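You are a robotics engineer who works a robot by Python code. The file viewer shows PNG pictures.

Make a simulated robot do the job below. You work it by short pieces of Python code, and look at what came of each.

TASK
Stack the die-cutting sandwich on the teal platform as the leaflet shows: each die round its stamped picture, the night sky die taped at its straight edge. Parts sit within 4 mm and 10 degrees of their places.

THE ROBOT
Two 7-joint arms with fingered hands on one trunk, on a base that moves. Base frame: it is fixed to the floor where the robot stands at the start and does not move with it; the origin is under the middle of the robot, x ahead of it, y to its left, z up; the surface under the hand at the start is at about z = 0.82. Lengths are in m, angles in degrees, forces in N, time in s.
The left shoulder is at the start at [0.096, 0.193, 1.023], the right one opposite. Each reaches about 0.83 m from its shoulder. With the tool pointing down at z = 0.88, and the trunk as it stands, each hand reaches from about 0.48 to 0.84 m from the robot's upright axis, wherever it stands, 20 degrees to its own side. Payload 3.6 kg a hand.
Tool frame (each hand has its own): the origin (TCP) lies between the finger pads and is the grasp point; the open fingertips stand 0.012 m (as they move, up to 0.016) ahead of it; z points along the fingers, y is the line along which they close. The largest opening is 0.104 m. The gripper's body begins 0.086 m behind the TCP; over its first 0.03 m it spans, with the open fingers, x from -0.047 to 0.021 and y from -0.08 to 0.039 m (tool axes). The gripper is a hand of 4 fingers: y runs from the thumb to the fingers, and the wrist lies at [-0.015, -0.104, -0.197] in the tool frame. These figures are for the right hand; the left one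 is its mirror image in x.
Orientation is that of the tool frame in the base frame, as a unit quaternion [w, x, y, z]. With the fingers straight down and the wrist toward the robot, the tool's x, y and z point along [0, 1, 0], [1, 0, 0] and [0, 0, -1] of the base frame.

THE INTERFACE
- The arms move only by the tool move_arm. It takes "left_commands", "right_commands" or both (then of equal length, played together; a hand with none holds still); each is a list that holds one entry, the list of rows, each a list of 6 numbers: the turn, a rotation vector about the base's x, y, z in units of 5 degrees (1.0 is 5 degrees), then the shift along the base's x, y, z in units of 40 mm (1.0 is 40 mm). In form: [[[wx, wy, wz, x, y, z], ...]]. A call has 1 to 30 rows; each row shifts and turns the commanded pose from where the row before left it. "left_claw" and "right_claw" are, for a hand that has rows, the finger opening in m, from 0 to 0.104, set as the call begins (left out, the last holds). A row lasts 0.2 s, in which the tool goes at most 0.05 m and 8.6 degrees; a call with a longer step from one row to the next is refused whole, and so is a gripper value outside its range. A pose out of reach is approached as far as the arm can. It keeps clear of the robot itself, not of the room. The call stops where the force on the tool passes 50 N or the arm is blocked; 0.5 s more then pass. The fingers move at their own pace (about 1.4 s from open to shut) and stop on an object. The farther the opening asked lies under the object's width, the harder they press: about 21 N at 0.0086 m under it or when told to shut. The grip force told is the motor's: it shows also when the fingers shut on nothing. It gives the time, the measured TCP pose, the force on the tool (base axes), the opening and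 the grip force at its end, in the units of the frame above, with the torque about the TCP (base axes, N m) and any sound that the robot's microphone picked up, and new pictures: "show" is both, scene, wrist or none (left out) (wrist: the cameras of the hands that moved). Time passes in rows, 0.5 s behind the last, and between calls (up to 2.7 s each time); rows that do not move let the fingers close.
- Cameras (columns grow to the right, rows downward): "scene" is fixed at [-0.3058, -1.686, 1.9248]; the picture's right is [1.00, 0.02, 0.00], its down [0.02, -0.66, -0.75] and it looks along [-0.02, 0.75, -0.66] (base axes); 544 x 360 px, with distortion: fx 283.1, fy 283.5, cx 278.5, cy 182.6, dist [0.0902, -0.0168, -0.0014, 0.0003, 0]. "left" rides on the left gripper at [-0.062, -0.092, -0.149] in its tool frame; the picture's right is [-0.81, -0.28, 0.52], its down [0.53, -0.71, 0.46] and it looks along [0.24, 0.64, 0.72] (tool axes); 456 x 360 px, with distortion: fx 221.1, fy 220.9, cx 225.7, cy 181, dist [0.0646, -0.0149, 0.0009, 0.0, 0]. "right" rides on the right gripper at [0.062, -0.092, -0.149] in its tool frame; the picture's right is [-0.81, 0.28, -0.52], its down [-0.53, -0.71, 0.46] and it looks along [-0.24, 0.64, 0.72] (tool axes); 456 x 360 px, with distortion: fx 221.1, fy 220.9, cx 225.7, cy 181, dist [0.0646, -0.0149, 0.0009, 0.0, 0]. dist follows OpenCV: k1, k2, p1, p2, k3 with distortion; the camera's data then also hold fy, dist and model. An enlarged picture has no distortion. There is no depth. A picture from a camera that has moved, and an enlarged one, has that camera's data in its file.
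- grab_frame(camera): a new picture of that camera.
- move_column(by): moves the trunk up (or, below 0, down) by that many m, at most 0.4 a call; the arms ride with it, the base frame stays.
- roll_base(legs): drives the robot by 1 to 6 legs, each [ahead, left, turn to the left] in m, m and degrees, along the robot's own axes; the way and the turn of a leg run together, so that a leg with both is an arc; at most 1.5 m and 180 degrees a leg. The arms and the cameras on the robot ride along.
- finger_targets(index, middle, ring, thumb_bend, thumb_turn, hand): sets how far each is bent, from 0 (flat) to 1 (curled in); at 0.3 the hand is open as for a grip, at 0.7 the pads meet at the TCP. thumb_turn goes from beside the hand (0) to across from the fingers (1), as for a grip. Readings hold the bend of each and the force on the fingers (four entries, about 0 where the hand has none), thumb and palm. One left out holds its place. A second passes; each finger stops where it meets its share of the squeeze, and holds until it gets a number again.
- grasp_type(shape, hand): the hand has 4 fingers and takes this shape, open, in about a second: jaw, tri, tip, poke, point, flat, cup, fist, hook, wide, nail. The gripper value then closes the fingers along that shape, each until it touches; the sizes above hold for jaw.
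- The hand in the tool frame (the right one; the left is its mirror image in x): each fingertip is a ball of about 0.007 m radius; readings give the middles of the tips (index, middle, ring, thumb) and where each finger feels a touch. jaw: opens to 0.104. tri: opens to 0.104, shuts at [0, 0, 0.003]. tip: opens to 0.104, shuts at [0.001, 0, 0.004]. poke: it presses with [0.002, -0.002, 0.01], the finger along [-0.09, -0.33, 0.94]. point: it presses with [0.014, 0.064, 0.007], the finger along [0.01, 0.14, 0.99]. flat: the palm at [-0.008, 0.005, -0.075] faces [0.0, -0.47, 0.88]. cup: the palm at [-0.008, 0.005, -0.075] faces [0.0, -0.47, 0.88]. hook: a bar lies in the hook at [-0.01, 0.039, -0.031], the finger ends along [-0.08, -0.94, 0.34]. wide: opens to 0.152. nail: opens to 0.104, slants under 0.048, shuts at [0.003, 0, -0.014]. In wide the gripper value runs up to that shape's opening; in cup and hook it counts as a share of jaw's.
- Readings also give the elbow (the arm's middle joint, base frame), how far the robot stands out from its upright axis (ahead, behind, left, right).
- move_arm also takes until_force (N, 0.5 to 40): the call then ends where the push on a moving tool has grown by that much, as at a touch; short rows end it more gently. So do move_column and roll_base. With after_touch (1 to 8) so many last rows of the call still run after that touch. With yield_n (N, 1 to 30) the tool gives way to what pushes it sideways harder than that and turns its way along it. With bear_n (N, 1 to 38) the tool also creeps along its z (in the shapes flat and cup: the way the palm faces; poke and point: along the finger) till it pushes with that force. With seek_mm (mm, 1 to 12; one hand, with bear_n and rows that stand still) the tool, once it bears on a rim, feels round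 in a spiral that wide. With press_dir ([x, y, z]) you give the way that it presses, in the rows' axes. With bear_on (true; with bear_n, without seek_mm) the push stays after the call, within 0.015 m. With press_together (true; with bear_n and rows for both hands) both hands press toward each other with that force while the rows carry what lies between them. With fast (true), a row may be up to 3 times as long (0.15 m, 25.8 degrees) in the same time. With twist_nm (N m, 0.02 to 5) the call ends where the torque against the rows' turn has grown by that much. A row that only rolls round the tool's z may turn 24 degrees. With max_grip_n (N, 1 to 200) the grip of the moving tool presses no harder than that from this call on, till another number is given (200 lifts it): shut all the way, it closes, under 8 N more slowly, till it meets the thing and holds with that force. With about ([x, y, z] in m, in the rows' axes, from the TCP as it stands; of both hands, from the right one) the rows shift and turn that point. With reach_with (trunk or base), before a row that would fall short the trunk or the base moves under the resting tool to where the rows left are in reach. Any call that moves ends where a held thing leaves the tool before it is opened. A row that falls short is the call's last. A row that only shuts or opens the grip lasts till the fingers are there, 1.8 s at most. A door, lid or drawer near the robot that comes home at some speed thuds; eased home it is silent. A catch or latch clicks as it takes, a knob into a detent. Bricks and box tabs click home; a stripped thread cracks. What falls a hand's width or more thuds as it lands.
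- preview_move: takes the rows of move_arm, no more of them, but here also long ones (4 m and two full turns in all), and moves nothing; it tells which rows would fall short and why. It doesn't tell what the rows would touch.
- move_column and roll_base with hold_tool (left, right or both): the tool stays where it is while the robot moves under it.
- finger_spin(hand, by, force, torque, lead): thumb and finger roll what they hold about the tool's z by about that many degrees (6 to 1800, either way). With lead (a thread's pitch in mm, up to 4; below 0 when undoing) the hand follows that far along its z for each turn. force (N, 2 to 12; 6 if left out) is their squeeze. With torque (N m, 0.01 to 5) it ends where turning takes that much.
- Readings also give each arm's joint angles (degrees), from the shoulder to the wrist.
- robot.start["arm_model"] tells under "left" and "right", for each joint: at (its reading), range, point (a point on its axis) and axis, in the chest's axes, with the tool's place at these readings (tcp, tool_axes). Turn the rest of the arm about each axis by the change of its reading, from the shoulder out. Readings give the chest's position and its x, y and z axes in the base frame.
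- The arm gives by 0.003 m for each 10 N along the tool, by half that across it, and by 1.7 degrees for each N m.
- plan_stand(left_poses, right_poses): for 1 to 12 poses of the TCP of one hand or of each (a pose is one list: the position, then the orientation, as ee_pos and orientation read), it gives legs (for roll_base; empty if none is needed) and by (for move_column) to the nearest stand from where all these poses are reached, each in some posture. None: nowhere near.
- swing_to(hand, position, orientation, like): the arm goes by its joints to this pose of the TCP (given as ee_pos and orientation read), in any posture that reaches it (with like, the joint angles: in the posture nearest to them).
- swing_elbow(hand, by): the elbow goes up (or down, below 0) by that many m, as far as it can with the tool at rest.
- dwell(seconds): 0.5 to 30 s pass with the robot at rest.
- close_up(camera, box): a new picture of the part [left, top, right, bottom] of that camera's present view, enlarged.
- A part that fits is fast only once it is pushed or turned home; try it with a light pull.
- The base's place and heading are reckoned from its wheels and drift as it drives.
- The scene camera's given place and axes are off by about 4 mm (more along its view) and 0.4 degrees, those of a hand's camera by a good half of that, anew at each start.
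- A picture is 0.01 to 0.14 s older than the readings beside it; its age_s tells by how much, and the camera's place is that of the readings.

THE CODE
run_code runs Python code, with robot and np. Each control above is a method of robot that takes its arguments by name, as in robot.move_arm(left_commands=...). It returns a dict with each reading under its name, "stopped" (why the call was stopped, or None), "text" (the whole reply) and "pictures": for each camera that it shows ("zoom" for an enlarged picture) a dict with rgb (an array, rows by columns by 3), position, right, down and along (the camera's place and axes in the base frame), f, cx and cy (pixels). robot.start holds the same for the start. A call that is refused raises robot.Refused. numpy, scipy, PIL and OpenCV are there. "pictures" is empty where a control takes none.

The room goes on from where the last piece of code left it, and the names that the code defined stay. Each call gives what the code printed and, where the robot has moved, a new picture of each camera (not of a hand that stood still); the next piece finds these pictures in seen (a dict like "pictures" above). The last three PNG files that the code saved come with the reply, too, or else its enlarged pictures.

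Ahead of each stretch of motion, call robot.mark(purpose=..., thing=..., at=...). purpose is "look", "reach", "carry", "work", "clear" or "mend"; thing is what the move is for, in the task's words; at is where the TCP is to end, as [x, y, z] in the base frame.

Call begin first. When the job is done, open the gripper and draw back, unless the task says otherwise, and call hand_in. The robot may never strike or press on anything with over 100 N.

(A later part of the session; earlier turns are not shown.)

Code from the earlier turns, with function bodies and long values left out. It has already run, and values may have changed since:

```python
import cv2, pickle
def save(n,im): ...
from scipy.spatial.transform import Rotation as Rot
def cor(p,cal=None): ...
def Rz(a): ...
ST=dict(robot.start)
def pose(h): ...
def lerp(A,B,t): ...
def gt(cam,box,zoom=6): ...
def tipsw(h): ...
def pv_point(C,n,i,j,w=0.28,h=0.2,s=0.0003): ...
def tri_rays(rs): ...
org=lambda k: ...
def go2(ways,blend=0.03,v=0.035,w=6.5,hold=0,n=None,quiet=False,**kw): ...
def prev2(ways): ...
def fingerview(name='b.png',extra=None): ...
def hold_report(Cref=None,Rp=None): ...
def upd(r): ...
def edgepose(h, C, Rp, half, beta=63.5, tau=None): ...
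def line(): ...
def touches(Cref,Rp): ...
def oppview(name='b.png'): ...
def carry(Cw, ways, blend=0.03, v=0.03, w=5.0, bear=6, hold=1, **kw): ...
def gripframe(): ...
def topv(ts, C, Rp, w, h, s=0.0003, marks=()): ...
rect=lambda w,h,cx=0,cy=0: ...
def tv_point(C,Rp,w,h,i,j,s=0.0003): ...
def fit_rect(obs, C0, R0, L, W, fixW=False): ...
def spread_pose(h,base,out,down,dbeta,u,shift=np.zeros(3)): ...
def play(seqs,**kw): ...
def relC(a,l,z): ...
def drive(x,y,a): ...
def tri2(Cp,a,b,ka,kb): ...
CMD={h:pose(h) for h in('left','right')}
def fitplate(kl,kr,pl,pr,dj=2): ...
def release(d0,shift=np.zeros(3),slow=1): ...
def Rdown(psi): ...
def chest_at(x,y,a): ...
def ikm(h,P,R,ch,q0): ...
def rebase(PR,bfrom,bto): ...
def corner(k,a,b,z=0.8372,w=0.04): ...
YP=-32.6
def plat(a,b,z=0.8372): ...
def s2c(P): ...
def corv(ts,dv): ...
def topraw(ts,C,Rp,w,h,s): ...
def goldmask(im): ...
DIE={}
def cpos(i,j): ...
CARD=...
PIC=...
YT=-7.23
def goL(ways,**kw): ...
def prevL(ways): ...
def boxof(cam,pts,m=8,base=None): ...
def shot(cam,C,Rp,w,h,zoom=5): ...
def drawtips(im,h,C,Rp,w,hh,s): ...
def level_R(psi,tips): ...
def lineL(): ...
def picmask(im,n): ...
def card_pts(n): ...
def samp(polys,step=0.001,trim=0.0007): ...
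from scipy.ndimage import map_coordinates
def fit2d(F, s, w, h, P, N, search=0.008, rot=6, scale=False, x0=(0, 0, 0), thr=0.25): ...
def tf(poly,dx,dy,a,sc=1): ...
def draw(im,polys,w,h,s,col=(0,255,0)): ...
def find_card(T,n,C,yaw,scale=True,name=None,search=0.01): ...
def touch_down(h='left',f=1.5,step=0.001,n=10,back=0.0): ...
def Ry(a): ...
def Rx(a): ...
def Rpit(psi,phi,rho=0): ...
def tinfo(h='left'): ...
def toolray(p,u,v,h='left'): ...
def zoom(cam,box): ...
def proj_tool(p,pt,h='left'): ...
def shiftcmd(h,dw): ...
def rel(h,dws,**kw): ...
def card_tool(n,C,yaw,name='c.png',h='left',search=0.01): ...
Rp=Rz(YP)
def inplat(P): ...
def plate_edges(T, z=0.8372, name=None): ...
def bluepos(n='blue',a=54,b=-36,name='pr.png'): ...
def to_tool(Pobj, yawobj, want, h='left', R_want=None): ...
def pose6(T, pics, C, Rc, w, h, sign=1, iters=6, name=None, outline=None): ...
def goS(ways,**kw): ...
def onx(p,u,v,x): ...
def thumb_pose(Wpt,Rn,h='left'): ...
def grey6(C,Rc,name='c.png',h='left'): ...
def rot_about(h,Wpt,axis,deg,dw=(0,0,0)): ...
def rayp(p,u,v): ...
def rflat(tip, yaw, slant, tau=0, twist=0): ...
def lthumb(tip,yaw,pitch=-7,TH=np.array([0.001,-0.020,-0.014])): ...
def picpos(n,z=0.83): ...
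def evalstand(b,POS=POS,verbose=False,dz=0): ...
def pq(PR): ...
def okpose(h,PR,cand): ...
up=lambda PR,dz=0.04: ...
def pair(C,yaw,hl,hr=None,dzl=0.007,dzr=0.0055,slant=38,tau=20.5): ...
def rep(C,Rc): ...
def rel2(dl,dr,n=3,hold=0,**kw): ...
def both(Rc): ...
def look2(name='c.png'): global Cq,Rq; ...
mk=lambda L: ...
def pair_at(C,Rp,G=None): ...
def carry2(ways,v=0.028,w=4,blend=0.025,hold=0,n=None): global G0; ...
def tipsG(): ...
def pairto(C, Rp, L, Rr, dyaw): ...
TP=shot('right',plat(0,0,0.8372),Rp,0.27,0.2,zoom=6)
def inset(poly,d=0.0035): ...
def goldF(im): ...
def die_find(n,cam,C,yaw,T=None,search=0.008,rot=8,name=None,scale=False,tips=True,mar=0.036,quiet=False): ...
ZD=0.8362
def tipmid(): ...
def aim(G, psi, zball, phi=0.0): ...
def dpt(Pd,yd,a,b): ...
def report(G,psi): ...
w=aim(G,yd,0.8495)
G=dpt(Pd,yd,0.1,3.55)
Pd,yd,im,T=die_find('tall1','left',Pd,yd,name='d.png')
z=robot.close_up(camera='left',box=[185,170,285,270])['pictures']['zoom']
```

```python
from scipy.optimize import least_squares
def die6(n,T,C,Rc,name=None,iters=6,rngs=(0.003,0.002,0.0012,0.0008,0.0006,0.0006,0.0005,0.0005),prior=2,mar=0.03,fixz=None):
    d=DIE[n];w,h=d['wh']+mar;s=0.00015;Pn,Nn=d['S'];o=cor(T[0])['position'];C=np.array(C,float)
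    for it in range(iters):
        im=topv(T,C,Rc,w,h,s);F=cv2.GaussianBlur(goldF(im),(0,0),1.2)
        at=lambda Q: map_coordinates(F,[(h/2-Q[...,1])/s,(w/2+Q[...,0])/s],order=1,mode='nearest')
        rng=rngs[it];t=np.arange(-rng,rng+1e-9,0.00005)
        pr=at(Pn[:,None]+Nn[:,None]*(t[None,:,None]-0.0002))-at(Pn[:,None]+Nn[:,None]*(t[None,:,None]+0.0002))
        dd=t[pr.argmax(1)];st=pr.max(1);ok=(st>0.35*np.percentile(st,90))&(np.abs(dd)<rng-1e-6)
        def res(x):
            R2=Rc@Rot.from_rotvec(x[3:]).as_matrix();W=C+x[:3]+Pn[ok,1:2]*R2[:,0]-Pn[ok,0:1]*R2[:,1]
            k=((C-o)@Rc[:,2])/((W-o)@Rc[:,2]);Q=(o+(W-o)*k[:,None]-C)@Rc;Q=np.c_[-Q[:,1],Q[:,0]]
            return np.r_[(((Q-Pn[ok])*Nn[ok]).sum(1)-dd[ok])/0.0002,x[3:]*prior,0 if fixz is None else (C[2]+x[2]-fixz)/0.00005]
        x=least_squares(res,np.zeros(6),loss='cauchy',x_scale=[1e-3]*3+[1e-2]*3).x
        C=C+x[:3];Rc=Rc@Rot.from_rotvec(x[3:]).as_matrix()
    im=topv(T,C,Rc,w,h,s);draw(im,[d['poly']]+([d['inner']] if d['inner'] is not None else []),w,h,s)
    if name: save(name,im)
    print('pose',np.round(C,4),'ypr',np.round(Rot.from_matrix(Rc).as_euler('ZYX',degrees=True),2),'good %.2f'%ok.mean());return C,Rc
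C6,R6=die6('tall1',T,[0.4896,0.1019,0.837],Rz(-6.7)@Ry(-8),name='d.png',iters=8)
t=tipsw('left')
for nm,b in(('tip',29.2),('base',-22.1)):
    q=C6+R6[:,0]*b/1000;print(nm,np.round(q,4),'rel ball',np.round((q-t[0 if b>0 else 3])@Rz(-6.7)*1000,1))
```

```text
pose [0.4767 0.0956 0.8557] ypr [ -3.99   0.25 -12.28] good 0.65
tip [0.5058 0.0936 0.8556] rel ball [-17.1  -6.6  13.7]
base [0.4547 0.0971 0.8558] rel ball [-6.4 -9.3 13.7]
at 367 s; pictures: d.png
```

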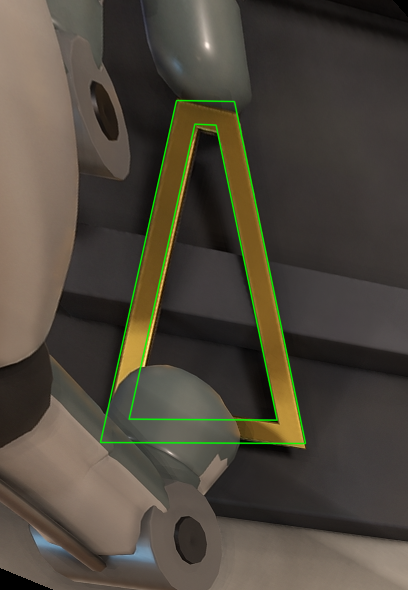

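```python
C0=np.array([0.4906,0.1018,0.8362]);R0=Rz(-6.7);s=0.0001;w,h=0.05,0.08
im=topv(T,C0,R0,w,h,s);F=cv2.GaussianBlur(goldF(im),(0,0),1.5);o=cor(T[0])['position']
def model(x,Pn):
    # x: along, left (mm), yaw, pitch (deg; + = tip up)
    q=np.c_[Pn[:,1],-Pn[:,0],np.zeros(len(Pn))]@Rz(x[2]).T+np.array([x[0],x[1],0])/1000
    pv=np.array([-0.0052,0,-0.0006]);q=(q-pv)@Ry(-x[3]).T+pv
    return C0+q@R0.T
def toim(W):
    k=(C0[2]-o[2])/(W[:,2]-o[2]);Q=(o+(W-o)*k[:,None]-C0)@R0;return np.c_[-Q[:,1],Q[:,0]]
at=lambda Q: map_coordinates(F,[(h/2-Q[...,1])/s,(w/2+Q[...,0])/s],order=1,mode='nearest')
Pn,Nn=DIE['tall1']['S']
def sc(x):
    return -np.mean(at(toim(model(x,Pn-Nn*0.0004)))-at(toim(model(x,Pn+Nn*0.0004))))
from scipy.optimize import minimize
res=sorted([(lambda m:(m.fun,m.x))(minimize(sc,[a,0,0,p],method='Nelder-Mead',options=dict(initial_simplex=np.array([a,0,0,p])+np.r_[np.zeros((1,4)),np.diag([1,1,1,2.])]))) for a in(-3,-1.5,0) for p in(4,8,12)],key=lambda t:t[0])
for f,x in res[:4]: print(round(f,4),np.round(x,2))
x=res[0][1];t=tipsw('left')
for nm,b in(('tip',29.2),('base',-22.1)):
    q=model(x,np.array([[0,b/1000]]))[0];print(nm,np.round(q,4),'rel ball',np.round((q-t[0 if b>0 else 3])@R0*1000,1))
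draw(im,[toim(model(x,DIE['tall1']['poly'])),toim(model(x,DIE['tall1']['inner']))],w,h,s);save('d.png',im)
```

```text
-0.3215 [-1.18  0.08 -0.79  9.73]
-0.3215 [-1.18  0.08 -0.79  9.73]
-0.3215 [-1.18  0.08 -0.79  9.73]
-0.3215 [-1.18  0.08 -0.79  9.73]
tip [0.5178 0.0983 0.8418] rel ball [-5.8 -0.5 -0.1]
base [0.4677 0.1049 0.8331] rel ball [ 5.7 -0.1 -9. ]
at 367 s; pictures: d.png
```

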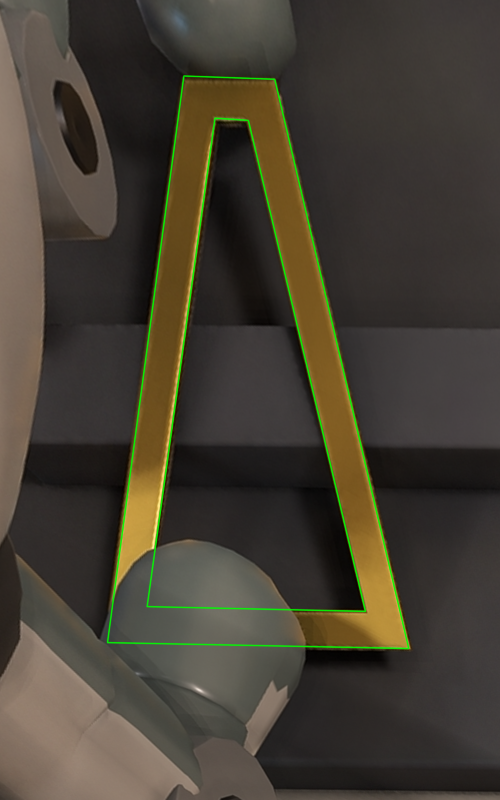

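```python
robot.mark(purpose="mend",thing="tall tree die",at=[0.492,0.103,0.829])
dv=R0@np.array([-0.0015,-0.0002,0.0016])
r=rel('left',[dv/2,dv/2,[0,0,0]],left_claw=0.049)
Pd,yd,im,T=die_find('tall1','left',C0,-6.7,name='d.png')
G=dpt(Pd,yd,0.1,3.55);report(G,yd);tinfo()
```

```text
tall1 left found [0.4885 0.1013 0.8362] yaw -7.08 scale 1.0000 good 0.47
balls mid - target: along -0.1 left 1.7 mm; ball z 0.8424 0.8427; axis yaw -5.8 (want -7.1); sep 65.1
t 367.9 pos [0.4936, 0.1032, 0.8293] F [0.2, -0.1, -0.1] open 0.0494 grip 0.0 ff [0.1, 0.0, 0.0, 0.0, 0.0, 0.0]
   tips mm [[-0.4, 31.2, -13.0], [8.7, -3.2, -47.0], [24.7, -6.7, -54.9], [-1.4, -33.9, -13.5]] z [0.8424 0.8763 0.8843 0.8427]
   touch-tip (tool mm) [None, None, None, None]
at 368 s; pictures: scene, left, d.png
```

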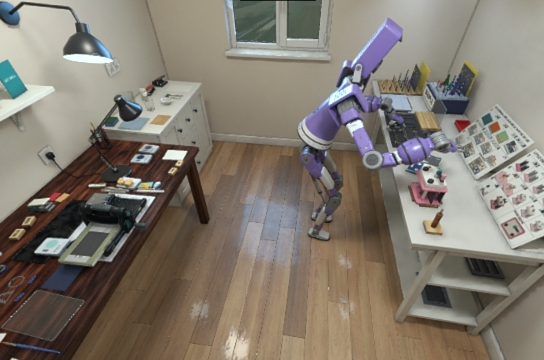

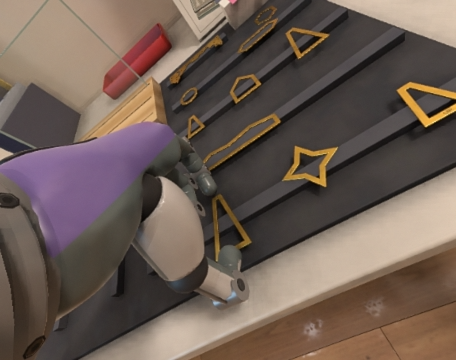

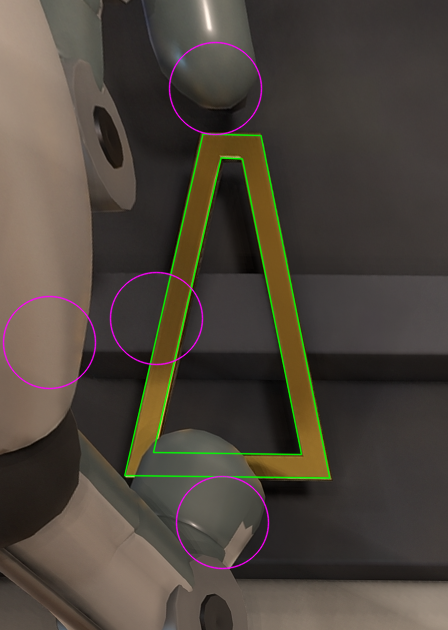

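```python
robot.mark(purpose="reach",thing="tall tree die",at=[0.493,0.102,0.8285])
dv=R0@np.array([0,-0.0013,-0.0008])
r=rel('left',[dv]+[[0,0,0]]*6,left_claw=0.028,max_grip_n=5)
tinfo()
Pd,yd,im,T=die_find('tall1','left',Pd,yd,name='d.png')
G=dpt(Pd,yd,0.1,3.55);report(G,yd)
```

```text
t 369.5 pos [0.4922, 0.1019, 0.8289] F [-0.2, 1.5, 0.2] open 0.0438 grip 5.6 ff [10.5, 0.0, 0.1, 0.0, 6.6, 0.1]
   tips mm [[-1.8, 30.0, -14.6], [9.0, -2.6, -56.9], [24.8, -5.7, -63.3], [-2.3, -29.3, -15.5]] z [0.8436 0.8858 0.8923 0.8443]
   touch-tip (tool mm) [[2.0, -3.3, 6.0], None, None, [-0.7, 5.2, 7.5]]
tall1 left found [0.4915 0.1002 0.8362] yaw -6.69 scale 1.0000 good 0.64
balls mid - target: along -2.8 left -0.2 mm; ball z 0.8436 0.8443; axis yaw -6.2 (want -6.7); sep 59.3
at 370 s; pictures: scene, left, d.png
```

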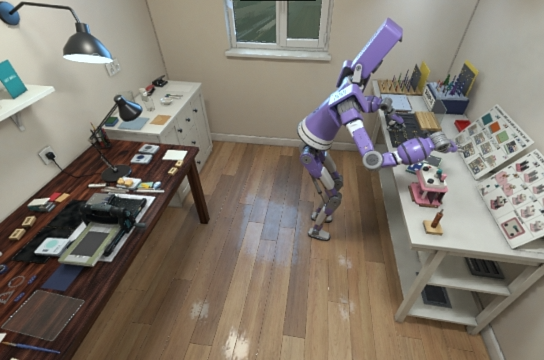

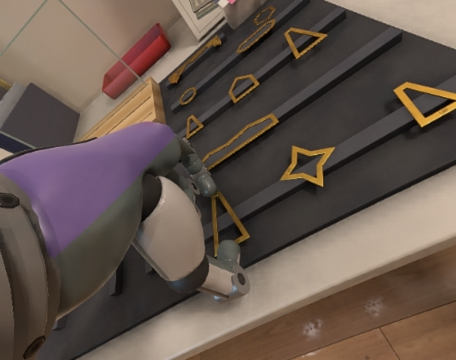

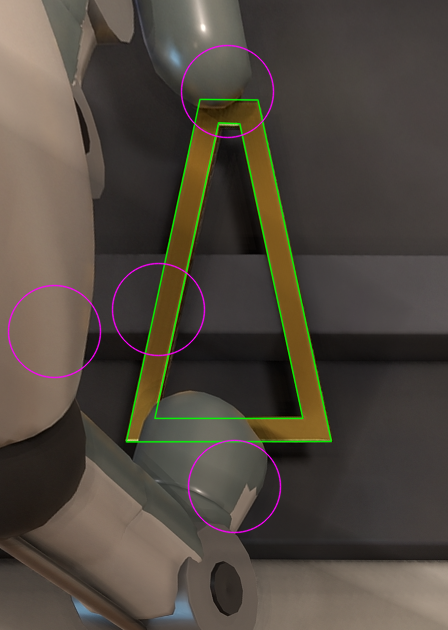

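```python
CO={'grey':(-56,0),'white':(54,36),'blue':(54,-36)}
CP={}
for n in CO:
    Pr,yr,_=find_card(TP,n,plat(*CO[n],0.8377),YP,scale=False);CP[n]=(Pr,yr)
def target(n,cp=None):
    c,a,b=PIC[n];Pr,yr=cp or CP[c];return dpt(Pr,yr,a,b),yr
def hold(Pd,yd):
    P,R=pose('left');return (Pd-P)@R,R.T@Rz(yd)
def place_pose(H,Pt,yt,z):
    R=Rz(yt)@H[1].T;return np.array([Pt[0],Pt[1],z])-R@H[0],R
def cmd_for(Pn,Rn):
    P,R=pose('left');return CMD['left'][0]+(Pn-P),Rn@R.T@CMD['left'][1]
H=hold(Pd,yd);print(np.round(H[0]*1000,1))
Pt,yt=target('tall1');print(Pt,yt)
W=place_pose(H,Pt,yt,0.8377+0.014)
robot.mark(purpose="carry",thing="tall tree die",at=np.round(W[0]-[0,0,0.011],3).tolist())
r=rel('left',[[0,0,0.004],[0,0,0.008]]);tinfo()
assert min(ST['left_finger forces'][0],ST['left_finger forces'][4])>2
P0,R0_=CMD['left']
def arc(A,B,hgt=0.035):
    zt=max(A[0][2],B[0][2])+hgt;d=B[0]-A[0];d[2]=0
    a=lerp(A,B,0.12);b=lerp(A,B,0.88)
    return [(np.r_[a[0][:2],zt],a[1]),(np.r_[b[0][:2],zt],b[1]),B]
r=goS(arc(CMD['left'],W),v=0.035,blend=0.03);tinfo()
```

```text
grey found [ 0.5961 -0.2323  0.8377] yaw -31.83 scale 1.0000 good 0.62
white found [ 0.5646 -0.3448  0.8377] yaw -31.36 scale 1.0000 good 0.79
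blue found [ 0.5033 -0.304   0.8377] yaw -32.64 scale 1.0000 good 0.89
[-1.8 -0.4 -7.3]
[ 0.6059 -0.1995  0.8377] -31.829763977397377
t 370.4 pos [0.4922, 0.1021, 0.8396] F [0.2, 0.2, -0.5] open 0.0437 grip 5.7 ff [10.3, 0.0, 0.1, 0.0, 5.4, 0.0]
   tips mm [[-1.8, 30.0, -14.6], [9.0, -2.6, -56.9], [25.4, -5.2, -63.6], [-2.3, -29.3, -15.5]] z [0.8543 0.8965 0.9031 0.8551]
   touch-tip (tool mm) [[1.9, -3.3, 8.1], None, None, [0.2, 5.4, 7.6]]
left rows 12 err mm [ 2.4 -0.3  0.3] deg [-0.15  0.2   0.04]
t 373.3 pos [0.6096, -0.1985, 0.8447] F [0.5, 0.2, -0.5] open 0.0436 grip 4.5 ff [14.2, 0.1, 0.0, 0.1, 4.8, 0.0]
   tips mm [[-1.8, 30.0, -14.6], [9.0, -2.6, -56.9], [25.4, -5.2, -63.6], [-2.3, -29.3, -15.5]] z [0.8593 0.9016 0.9083 0.8602]
   touch-tip (tool mm) [[1.8, -2.3, 8.0], None, None, [0.2, 6.0, 7.5]]
at 373 s; pictures: scene, left
```

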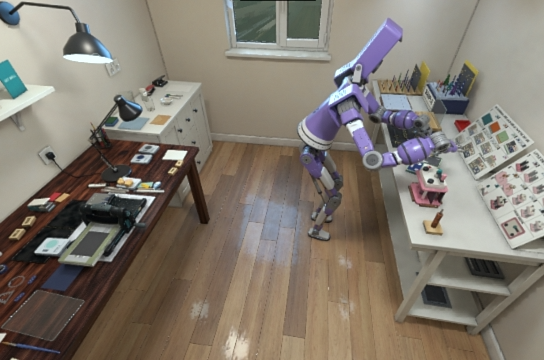

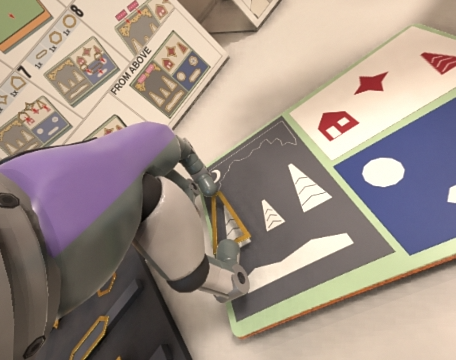

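```python
def both(n,H,name='d.png',search=0.005,cardfit=True):
    P,R=pose('left');Pd=P+R@H[0];Rd=R@H[1];yd=np.degrees(np.arctan2(Rd[1,0],Rd[0,0]));c=PIC[n][0];out={};ims=[]
    for cam in('left','right'):
        Pf,yf,im,T=die_find(n,cam,Pd,yd,search=search,rot=10,quiet=True)
        Tc=shot(cam,CP[c][0],Rz(CP[c][1]),CARD[c]['w']+0.02,CARD[c]['h']+0.02,zoom=4 if cam=='left' else 6)
        Pc,yc,imc=find_card(Tc,c,CP[c][0],CP[c][1],scale=False,search=0.005)
        Pt,yt=target(n,(Pc,yc));e=(Pf-Pt)@Rz(yt)
        print(cam,'die - picture: away %.1f right %.1f up %.1f mm, yaw %.1f; in tool'%(e[0]*1e3,-e[1]*1e3,e[2]*1e3,yf-yt),np.round((Pf-P)@R*1000,1))
        out[cam]=dict(e=e,dy=yf-yt,Pf=Pf,o=cor(T[0])['position'],Pt=Pt,yt=yt);ims.append(im)
    # height at which both views agree
    L,Rr=out['left'],out['right'];sl=[((v['Pf']-v['o'])/(v['Pf']-v['o'])[2])@Rz(L['yt']) for v in(L,Rr)]
    ds=(sl[0]-sl[1])[:2];de=(Rr['e']-L['e'])[:2];dz=ds@de/(ds@ds);e=(L['e']+sl[0]*dz+Rr['e']+sl[1]*dz)/2
    print('two views: dz %.1f -> away %.1f right %.1f up %.1f; miss %.1f'%(dz*1e3,e[0]*1e3,-e[1]*1e3,e[2]*1e3,np.linalg.norm(de-ds*dz)*1e3))
    save(name,np.hstack(ims));out['e']=e;out['dy']=(L['dy']+Rr['dy'])/2;out['yt']=L['yt'];return out
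M=both('tall1',H)
from_side=gt('right',boxof('right',[pose('left')[0]+np.array([a,b,c]) for a in(-.05,.05) for b in(-.04,.04) for c in(-.012,.04)],2),6)
print(len(from_side));z=zoom('right',boxof('right',[pose('left')[0]+np.array([a,b,c]) for a in(-.04,.04) for b in(-.03,.03) for c in(-.012,.03)],2));save('z.png',cv2.resize(z['rgb'],None,fx=2,fy=2,interpolation=cv2.INTER_CUBIC))
```

```text
grey found [ 0.5965 -0.2316  0.8377] yaw -31.82 scale 1.0000 good 0.66
left die - picture: away 3.6 right 1.3 up 14.3 mm, yaw 0.3; in tool [-3.3  0.9 -7.3]
grey found [ 0.5962 -0.2325  0.8377] yaw -32.04 scale 1.0000 good 0.50
right die - picture: away 2.2 right 0.8 up 14.3 mm, yaw -3.2; in tool [-3.8 -0.1 -7.3]
two views: dz 1.4 -> away 2.3 right 2.2 up 15.8; miss 0.7
4
at 373 s; pictures: d.png, z.png
```

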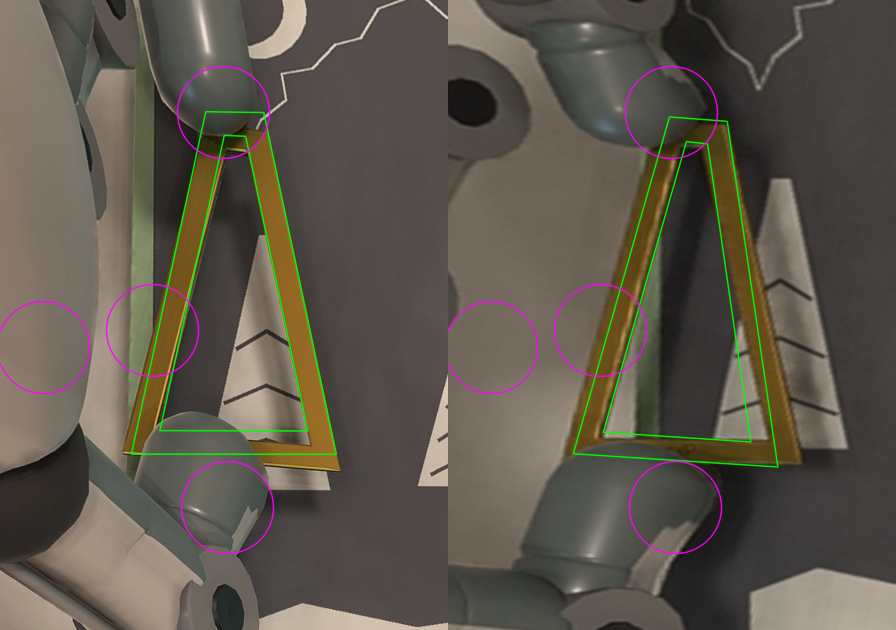

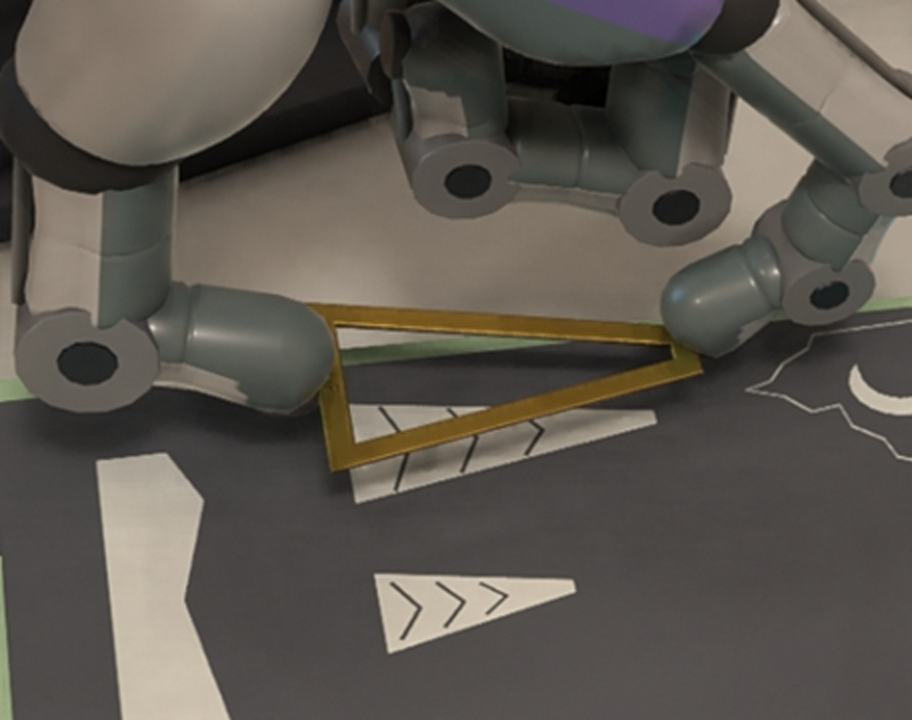

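```python
def die6v(n,views,C,Rc,name=None,rngs=(0.003,0.0025,0.002,0.0015,0.001,0.0008,0.0006,0.0005),mar=0.024,prior=1):
    # views: list of (T, offset) ; offset = that camera's bias (its frame minus the common one)
    d=DIE[n];w,h=d['wh']+mar;s=0.00015;Pn,Nn=d['S'];C=np.array(C,float)
    for rng in rngs:
        obs=[]
        for T,off in views:
            im=topv(T,C+off,Rc,w,h,s);F=cv2.GaussianBlur(goldF(im),(0,0),1.5)
            at=lambda Q: map_coordinates(F,[(h/2-Q[...,1])/s,(w/2+Q[...,0])/s],order=1,mode='nearest')
            t=np.arange(-rng,rng+1e-9,0.00005)
            pr=at(Pn[:,None]+Nn[:,None]*(t[None,:,None]-0.0003))-at(Pn[:,None]+Nn[:,None]*(t[None,:,None]+0.0003))
            dd=t[pr.argmax(1)];st=pr.max(1);ok=(st>0.35*np.percentile(st,90))&(np.abs(dd)<rng-1e-6)
            obs.append((cor(T[0])['position']-off,dd,ok))
        def res(x):
            R2=Rc@Rot.from_rotvec(x[3:]).as_matrix();out=[x[3:]*prior]
            for o,dd,ok in obs:
                W=C+x[:3]+Pn[ok,1:2]*R2[:,0]-Pn[ok,0:1]*R2[:,1]
                k=((C-o)@Rc[:,2])/((W-o)@Rc[:,2]);Q=(o+(W-o)*k[:,None]-C)@Rc;Q=np.c_[-Q[:,1],Q[:,0]]
                # a thick edge seen from the side sticks out by half the thickness times the slope
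                v=(W-o)@Rc;sl=np.abs((np.c_[-v[:,1],v[:,0]]*Nn[ok]).sum(1)/v[:,2])*0.0006
                out.append((((Q-Pn[ok])*Nn[ok]).sum(1)+sl*0.6-dd[ok])/0.0003)
            return np.concatenate(out)
        x=least_squares(res,np.zeros(6),loss='cauchy',x_scale=[1e-3]*3+[1e-2]*3).x
        C=C+x[:3];Rc=Rc@Rot.from_rotvec(x[3:]).as_matrix()
    ims=[]
    for T,off in views:
        im=topv(T,C+off,Rc,w,h,s);draw(im,[d['poly']]+([d['inner']] if d['inner'] is not None else []),w,h,s);ims.append(im)
    if name: save(name,np.hstack(ims))
    print('pose',np.round(C,4),'ypr',np.round(Rot.from_matrix(Rc).as_euler('ZYX',degrees=True),1),'good',[round(float(o[2].mean()),2) for o in obs]);return C,Rc
def both(n,H,name='d.png',cardfit=True):
    P,R=pose('left');Pd=P+R@H[0];Rd=R@H[1];c=PIC[n][0];views=[];tg=[];w,h=DIE[n]['wh']+0.034
    for cam in('left','right'):
        T=shot(cam,Pd,Rd,w,h,zoom=6)
        Tc=shot(cam,CP[c][0],Rz(CP[c][1]),CARD[c]['w']+0.02,CARD[c]['h']+0.02,zoom=4 if cam=='left' else 6)
        Pc,yc,imc=find_card(Tc,c,CP[c][0],CP[c][1],scale=False,search=0.004)
        tg.append(target(n,(Pc,yc)));views.append((T,tg[-1][0]-tg[0][0]))
    C,Rc=die6v(n,views,Pd,Rd,name=name);Pt=tg[0][0];yt=(tg[0][1]+tg[1][1])/2
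    e=(C-Pt)@Rz(yt);y,p,ro=Rot.from_matrix(Rz(-yt)@Rc).as_euler('ZYX',degrees=True)
    pl=DIE[n]['poly'];zc=(pl[:,1:2]*Rc[:,0]-pl[:,0:1]*Rc[:,1]+C)[:,2]-0.0006-0.8377
    print('die - picture: away %.1f right %.1f up %.1f mm; yaw %.1f pitch %.1f roll %.1f; underside over card %.1f..%.1f; in tool'%(e[0]*1e3,-e[1]*1e3,e[2]*1e3,y,p,ro,zc.min()*1e3,zc.max()*1e3),np.round((C-P)@R*1000,1))
    return dict(C=C,R=Rc,Pt=Pt,yt=yt,H=((C-P)@R,R.T@Rc))
M=both('tall1',H)
```

```text
grey found [ 0.5965 -0.2316  0.8377] yaw -31.83 scale 1.0000 good 0.66
grey found [ 0.5962 -0.2325  0.8377] yaw -32.05 scale 1.0000 good 0.49
pose [ 0.6071 -0.2011  0.8521] ypr [-31.3   1.6   8.8] good [0.86, 0.77]
die - picture: away 1.9 right 1.5 up 14.4 mm; yaw 0.6 pitch 1.6 roll 8.8; underside over card 12.1..16.8; in tool [-3.5 -0.8 -7.4]
at 373 s; pictures: d.png
```

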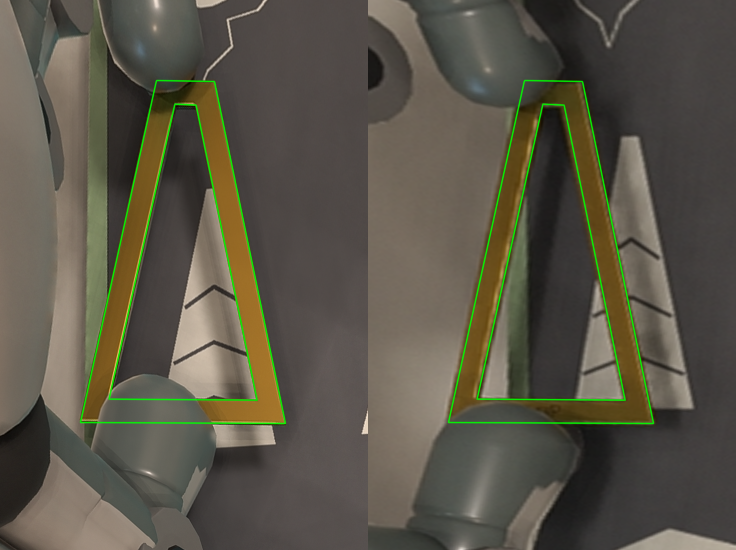

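```python
zl=zoom('left',[195,235,271,295]);save('zl.png',cv2.resize(zl['rgb'],None,fx=2,fy=2,interpolation=cv2.INTER_CUBIC))
```

```text
at 373 s; pictures: zl.png
```

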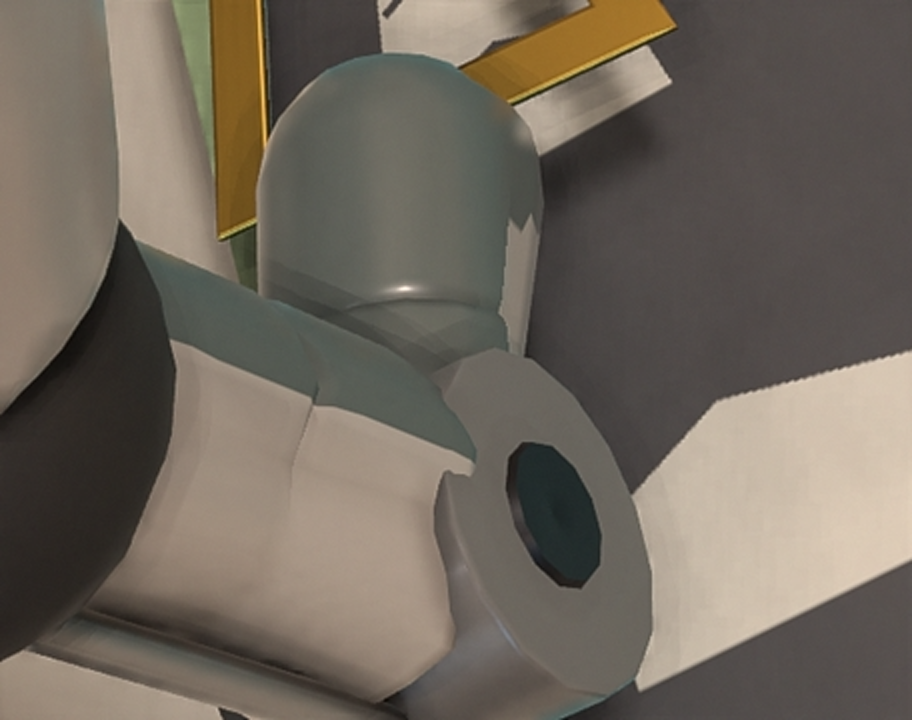

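```python
P,R=pose('left')
K,miss=tri_rays([rayp(cor(zl),557/2,514/2),rayp(cor(z),88/2,362/2)]);print(K,miss,'tool',np.round((K-P)@R*1000,1))
print('radius', 71/2/z['f']*((K-z['position'])@z['along']))
print(tipsw('left'))
print('knuckle - ball (platform axes)',np.round((K-tipsw('left')[3])@Rp*1000,1))
```

```text
[ 0.5634 -0.1796  0.865 ] [0.2 0.2] tool [ -8.2 -49.2 -20.4]
radius 0.009476725556847945
[[ 0.6341 -0.2158  0.8593]
 [ 0.612  -0.1895  0.9016]
 [ 0.6184 -0.1742  0.9083]
 [ 0.5834 -0.1851  0.8602]]
knuckle - ball (platform axes) [-19.8  -6.2   4.8]
at 373 s; pictures: none, as the robot has not moved
```

```python
def lower_to(M,zball,v=0.005,dpitch=0,droll=0):
    P,R=pose('left');C=M['C'];yd=np.degrees(np.arctan2(M['R'][1,0],M['R'][0,0]))
    dR=Rz(M['yt'])@Ry(dpitch)@Rx(droll)@Rz(-yd);Rn=dR@R;Pn=M['Pt']-Rn@M['H'][0]
    tp=np.array(ST['left_fingertips']);t=tp@Rn.T+Pn;low=min(t[0,2],t[3,2]-0.0007);Pn[2]+=zball-low
    r=goS([cmd_for(Pn,Rn)],v=v,hold=1);return Pn,Rn
def offs(M):
    P,R=pose('left');C=P+R@M['H'][0];e=(C-M['Pt'])@Rz(M['yt']);t=tipsw('left')
    print('die - picture now: away %.1f right %.1f up %.1f; balls over card %.1f %.1f'%(e[0]*1e3,-e[1]*1e3,e[2]*1e3,(t[0,2]-0.8377)*1e3,(t[3,2]-0.8377)*1e3),ST['left_contact_force'],ST['left_finger forces']);return e
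lower_to(M,0.8377+0.0105);e=offs(M)
M=both('tall1',M['H'])
```

```text
left rows 4 err mm [ 0.3 -0.   1.7] deg [0.01 0.15 0.03]
die - picture now: away -1.9 right 0.9 up 4.7; balls over card 11.9 12.8 [-0.5, -0.4, 0.3] [14.5, 0.0, 0.1, 0.1, 4.7, 0.0]
grey found [ 0.5977 -0.2327  0.8377] yaw -31.97 scale 1.0000 good 0.65
grey found [ 0.5963 -0.2322  0.8377] yaw -31.82 scale 1.0000 good 0.61
pose [ 0.6062 -0.1993  0.8413] ypr [-31.9   1.2  10.1] good [0.86, 0.67]
die - picture: away -1.4 right 0.2 up 3.6 mm; yaw 0.0 pitch 1.2 roll 10.1; underside over card 0.8..6.2; in tool [-3.1  1.3 -6.3]
at 374 s; pictures: scene, left, d.png
```

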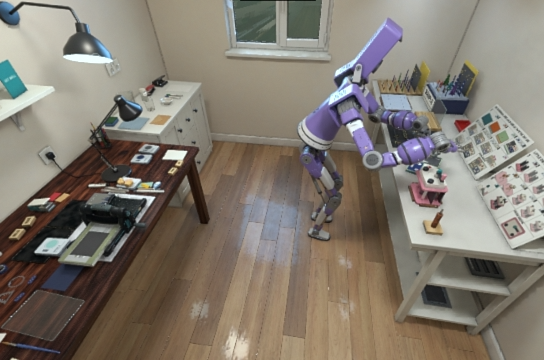

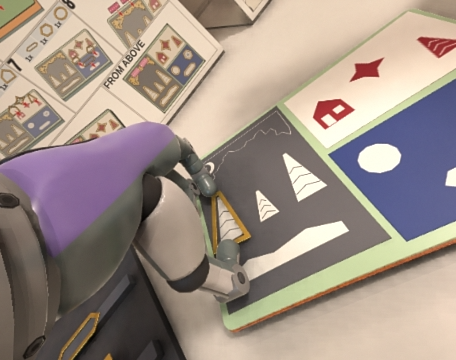

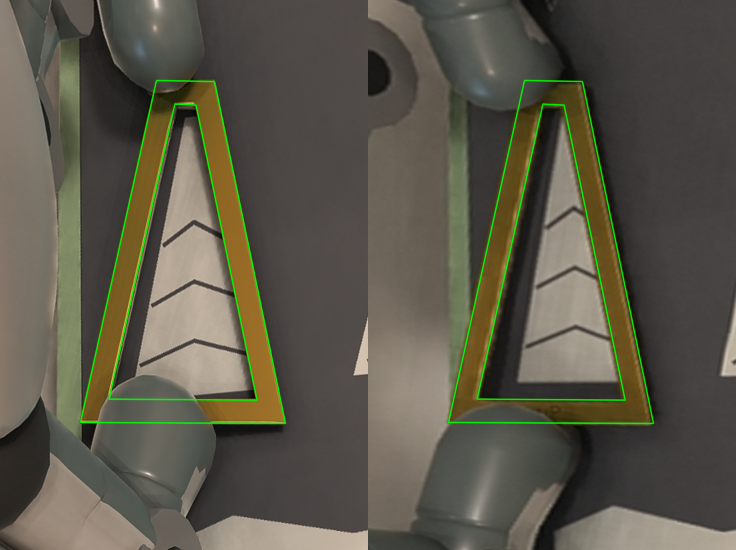

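```python
robot.mark(purpose="clear",thing="tall tree die",at=np.round(pose('left')[0]+[0,0,0.02],3).tolist())
dv=Rz(M['yt'])@np.array([0.0003,0,0.0006])
r=rel('left',[dv,[0,0,0],[0,0,0]],left_claw=0.051);tinfo()
def check(n,name='d.png',cams=('right',)):
    c=PIC[n][0];ims=[]
    for cam in cams:
        Tc=shot(cam,CP[c][0],Rz(CP[c][1]),CARD[c]['w']+0.02,CARD[c]['h']+0.02,zoom=4 if cam=='left' else 6)
        Pc,yc,imc=find_card(Tc,c,CP[c][0],CP[c][1],scale=False,search=0.004)
        Pt,yt=target(n,(Pc,yc));Pf,yf,im,T=die_find(n,cam,Pt+[0,0,0.0007],yt,T=Tc,search=0.007,rot=12,quiet=True)
        e=(Pf-Pt)@Rz(yt);print(n,cam,'lies: away %.1f right %.1f yaw %.1f'%(e[0]*1e3,-e[1]*1e3,yf-yt));ims.append(im)
    if name: save(name,np.hstack(ims))
    return e,yf-yt
check('tall1',cams=('left','right'))
```

```text
t 375.5 pos [0.607, -0.1961, 0.8352] F [-0.4, 0.2, -0.4] open 0.0509 grip 0.0 ff [0.0, 0.0, 0.0, 0.1, 0.0, 0.1]
   tips mm [[-0.1, 31.9, -11.8], [9.1, -4.1, -47.8], [25.1, -7.6, -55.8], [-0.3, -34.7, -13.2]] z [0.847  0.883  0.8911 0.8484]
   touch-tip (tool mm) [None, None, None, None]
grey found [ 0.5976 -0.2327  0.8377] yaw -31.91 scale 1.0000 good 0.64
tall1 left lies: away -2.2 right -1.0 yaw -1.9
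grey found [ 0.5963 -0.2323  0.8377] yaw -31.82 scale 1.0000 good 0.59
tall1 right lies: away -2.4 right -0.7 yaw -0.6
at 376 s; pictures: scene, left, d.png
```

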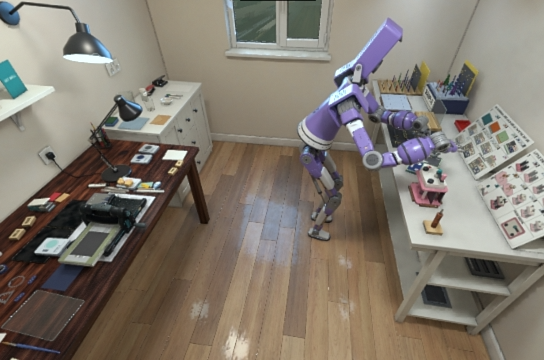

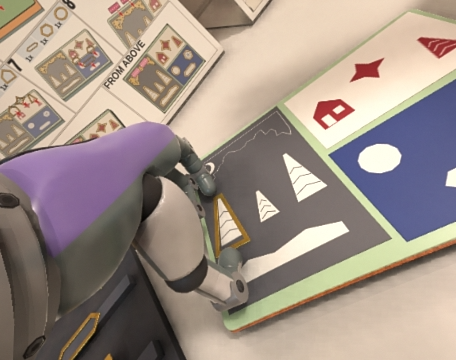

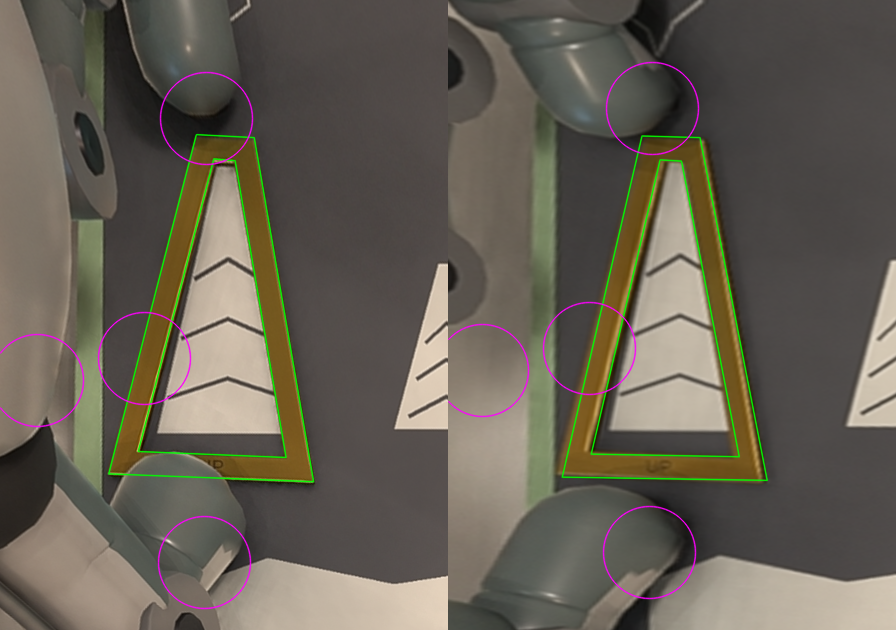

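```python
OFF=np.array([0.001,0.0017,0])  # present map correction
def to_hover(n,psi,op,a=0,b=0,zball=0.862,hgt=0.03,phi=0.0,tm=np.array([-0.001,-0.0007,-0.0147])):
    C=np.r_[DIE[n]['C'][:2],ZD]+OFF;G=dpt(C,YT,a,b);R=Rpit(psi,phi);Pn=np.r_[G[:2],zball]-R@tm
    robot.mark(purpose="reach",thing=NAME[n],at=[round(float(Pn[0]),3),round(float(Pn[1]),3),0.829])
    A=CMD['left'];A2=(A[0]+[0,0,0.012],A[1])
    r=goS([(A[0]+[0,0,0.004],A[1]),A2],v=0.008,quiet=True) if False else None
    ways=[A2]+arc(A2,(Pn,R),hgt);return ways,C
NAME=dict(tall1='tall tree die',tall2='tall tree die',small1='small tree die',small2='small tree die',star='star die',cloud='cloud die',house='house die',circle='circle die',banner='banner die',hex='hexagon die',sky='night sky die')
ways,C=to_hover('tall2',YT,0.048,0,3.6)
r=goS(ways,v=0.035,blend=0.02,left_claw=0.048)
Pd,yd,im,T=die_find('tall2','left',C,YT,name='d.png');tinfo()
check('tall1',name='c.png')
```

```text
left rows 7 err mm [-1.  -1.7 -0.7] deg [-0.39  0.27  0.17]
tall2 left found [ 0.6094 -0.0532  0.8362] yaw -6.40 scale 1.0000 good 0.51
t 377.3 pos [0.6131, -0.0555, 0.8466] F [0.2, 0.4, -0.3] open 0.0484 grip 0.0 ff [0.0, 0.1, 0.0, 0.0, 0.0, 0.0]
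   tips mm [[-0.5, 30.4, -13.5], [10.2, -4.3, -47.0], [25.1, -7.6, -55.8], [-0.5, -31.5, -13.6]] z [0.86   0.8935 0.9022 0.8603]
   touch-tip (tool mm) [None, None, None, None]
grey found [ 0.5962 -0.2323  0.8377] yaw -31.88 scale 1.0000 good 0.61
tall1 right lies: away -2.4 right -0.7 yaw -0.7
at 377 s; pictures: scene, left, d.png, c.png
```

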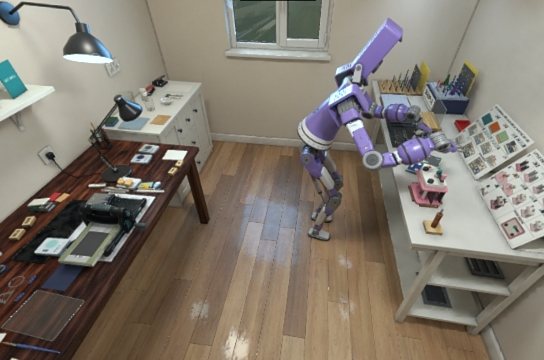

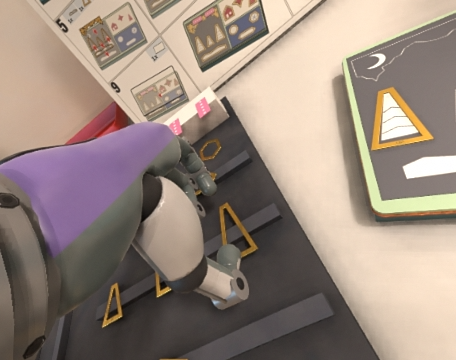

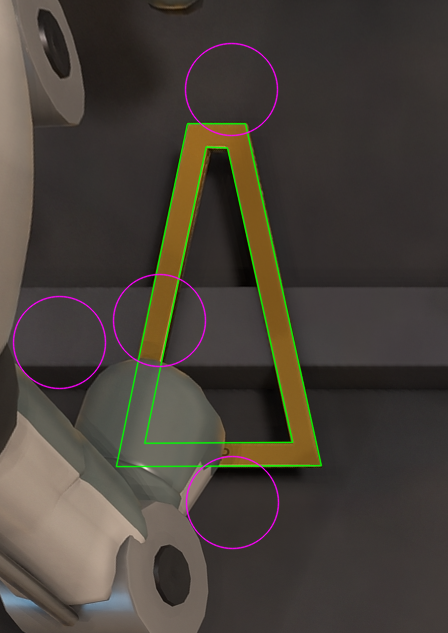

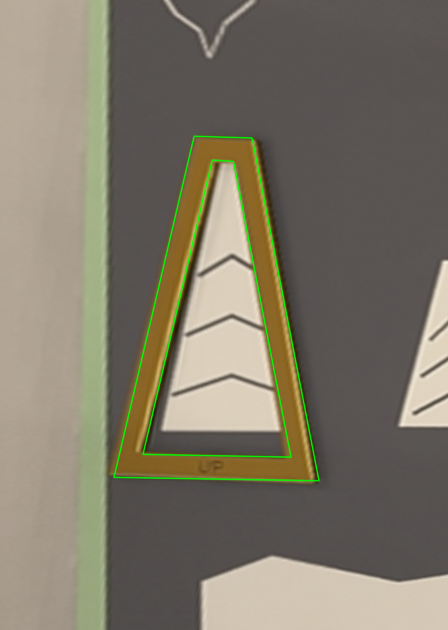

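```python
def aim_tcp(G,psi,ztcp,tm=np.array([-0.0015,-0.0003]),phi=0.0):
    R=Rpit(psi,phi);Pn=np.r_[G[:2],0]-R@np.r_[tm,-0.008];Pn[2]=ztcp
    return cmd_for(Pn,R)
G=dpt(Pd,yd,0.6,3.55-0.6)
r=goS([aim_tcp(G,yd,0.8292)],v=0.006,hold=1,left_claw=0.053)
Pd,yd,im,T=die_find('tall2','left',Pd,yd,name='d.png');G=dpt(Pd,yd,0.6,3.55-0.6);report(G,yd);tinfo()
```

```text
left rows 5 err mm [ 0.3 -2.1  0.1] deg [-0.31  0.34 -0.07]
tall2 left found [ 0.6099 -0.0549  0.8362] yaw -6.70 scale 1.0000 good 0.63
balls mid - target: along -0.3 left 2.8 mm; ball z 0.8404 0.8404; axis yaw -6.0 (want -6.7); sep 68.3
t 378.9 pos [0.614, -0.0531, 0.83] F [0.1, 0.4, -0.5] open 0.0532 grip 0.0 ff [0.1, 0.0, 0.0, 0.0, 0.1, 0.0]
   tips mm [[0.4, 32.9, -10.4], [10.2, -4.3, -47.0], [25.1, -7.6, -55.8], [-0.4, -35.4, -10.3]] z [0.8404 0.877  0.8858 0.8404]
   touch-tip (tool mm) [None, None, None, None]
at 379 s; pictures: scene, left, d.png
```

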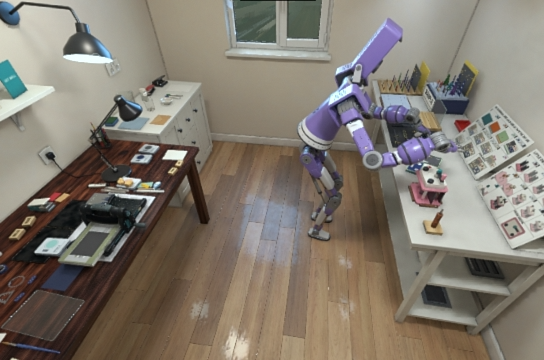

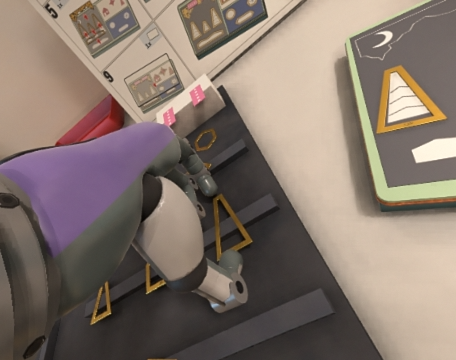

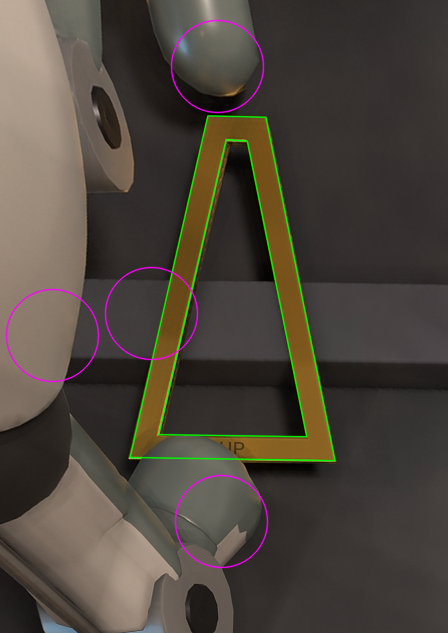

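```python
def close_on(dv,op,f=4,n=6):
    r=rel('left',[np.array(dv)]+[[0,0,0]]*n,left_claw=op,max_grip_n=f);tinfo();return r
def held(th=1.5):
    ff=ST['left_finger forces'];return min(ff[0],ff[4])>th
close_on(Rz(yd)@np.array([0,-0.0014,-0.0006]),0.028,4,7)
Pd,yd,im,T=die_find('tall2','left',Pd,yd,name='d.png');H=hold(Pd,yd);print(np.round(H[0]*1000,1),held())
```

```text
t 380.6 pos [0.6133, -0.0551, 0.8301] F [0.7, 0.3, -0.1] open 0.0439 grip 4.1 ff [4.4, 0.0, 0.1, 0.0, 4.3, 0.0]
   tips mm [[-0.3, 29.7, -14.3], [8.8, -2.8, -55.1], [24.9, -7.0, -62.3], [0.2, -29.7, -14.2]] z [0.8443 0.8852 0.8925 0.8444]
   touch-tip (tool mm) [[1.1, -2.6, 7.7], None, None, [-0.3, 4.9, 7.3]]
tall2 left found [ 0.6116 -0.0559  0.8362] yaw -10.26 scale 1.0000 good 0.37
[-1.  -1.7 -6.1] True
at 381 s; pictures: scene, left, d.png
```

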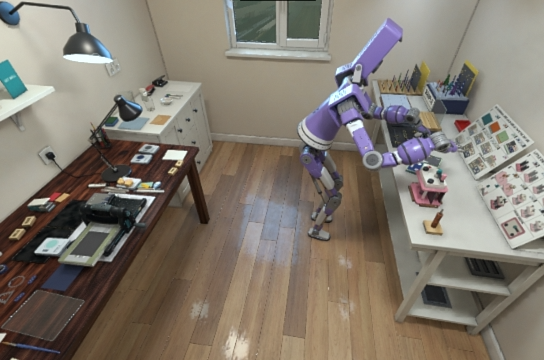

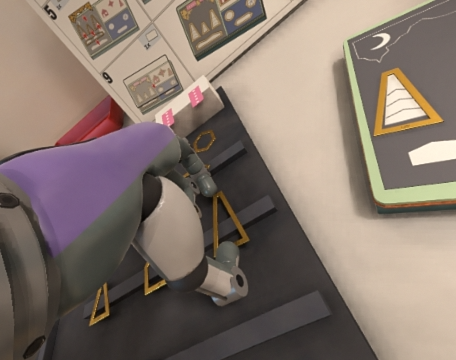

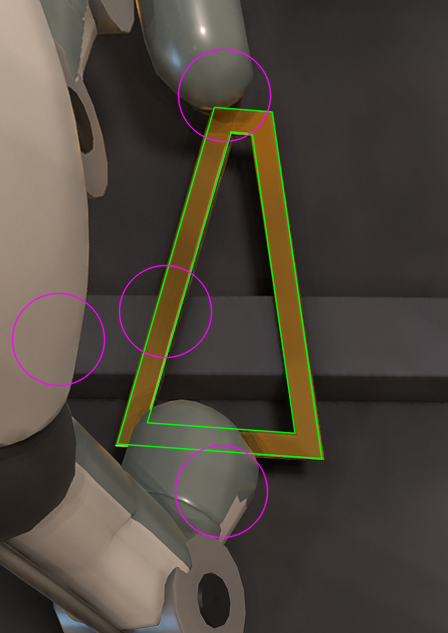

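```python
def carry_die(n,H,zh=0.012,hgt=0.018,bias=(0.0008,0)):
    Pt,yt=target(n);W=place_pose(H,Pt,yt,0.8377+zh)
    robot.mark(purpose="carry",thing=NAME[n],at=np.round(W[0]-[0,0,zh-0.003],3).tolist())
    r=rel('left',[[0,0,0.004],[0,0,0.008]])
    if not held(): tinfo();raise RuntimeError('not held')
    r=goS(arc(CMD['left'],W,hgt),v=0.03,blend=0.02);tinfo()
H=(H[0]+[0,0,-0.001],H[1])
carry_die('tall2',(H[0],pose('left')[1].T@Rz(-7.5)))
M=both('tall2',(H[0],H[1]@Rz(2.5)@Rx(8)))
```

```text
left rows 9 err mm [1.2 2.3 1.6] deg [0.18 0.16 0.05]
t 383.7 pos [0.5742, -0.2533, 0.8442] F [-0.9, -0.3, -0.4] open 0.0439 grip 4.2 ff [4.3, 0.1, 0.1, 0.0, 4.3, 0.1]
   tips mm [[-0.3, 29.7, -14.3], [8.8, -2.8, -55.1], [24.9, -7.0, -62.3], [0.2, -29.7, -14.2]] z [0.8583 0.8994 0.9066 0.8586]
   touch-tip (tool mm) [[0.7, -2.7, 6.8], None, None, [-0.2, 4.5, 7.6]]
grey found [ 0.5968 -0.2327  0.8377] yaw -31.59 scale 1.0000 good 0.29
grey found [ 0.5961 -0.2326  0.8377] yaw -31.93 scale 1.0000 good 0.34
pose [ 0.5707 -0.2557  0.8505] ypr [-33.9   1.2  -0.2] good [0.86, 0.64]
die - picture: away -1.2 right 0.3 up 12.8 mm; yaw -2.2 pitch 1.2 roll -0.2; underside over card 11.6..12.7; in tool [-3.8 -1.8 -6.3]
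at 384 s; pictures: scene, left, d.png
```

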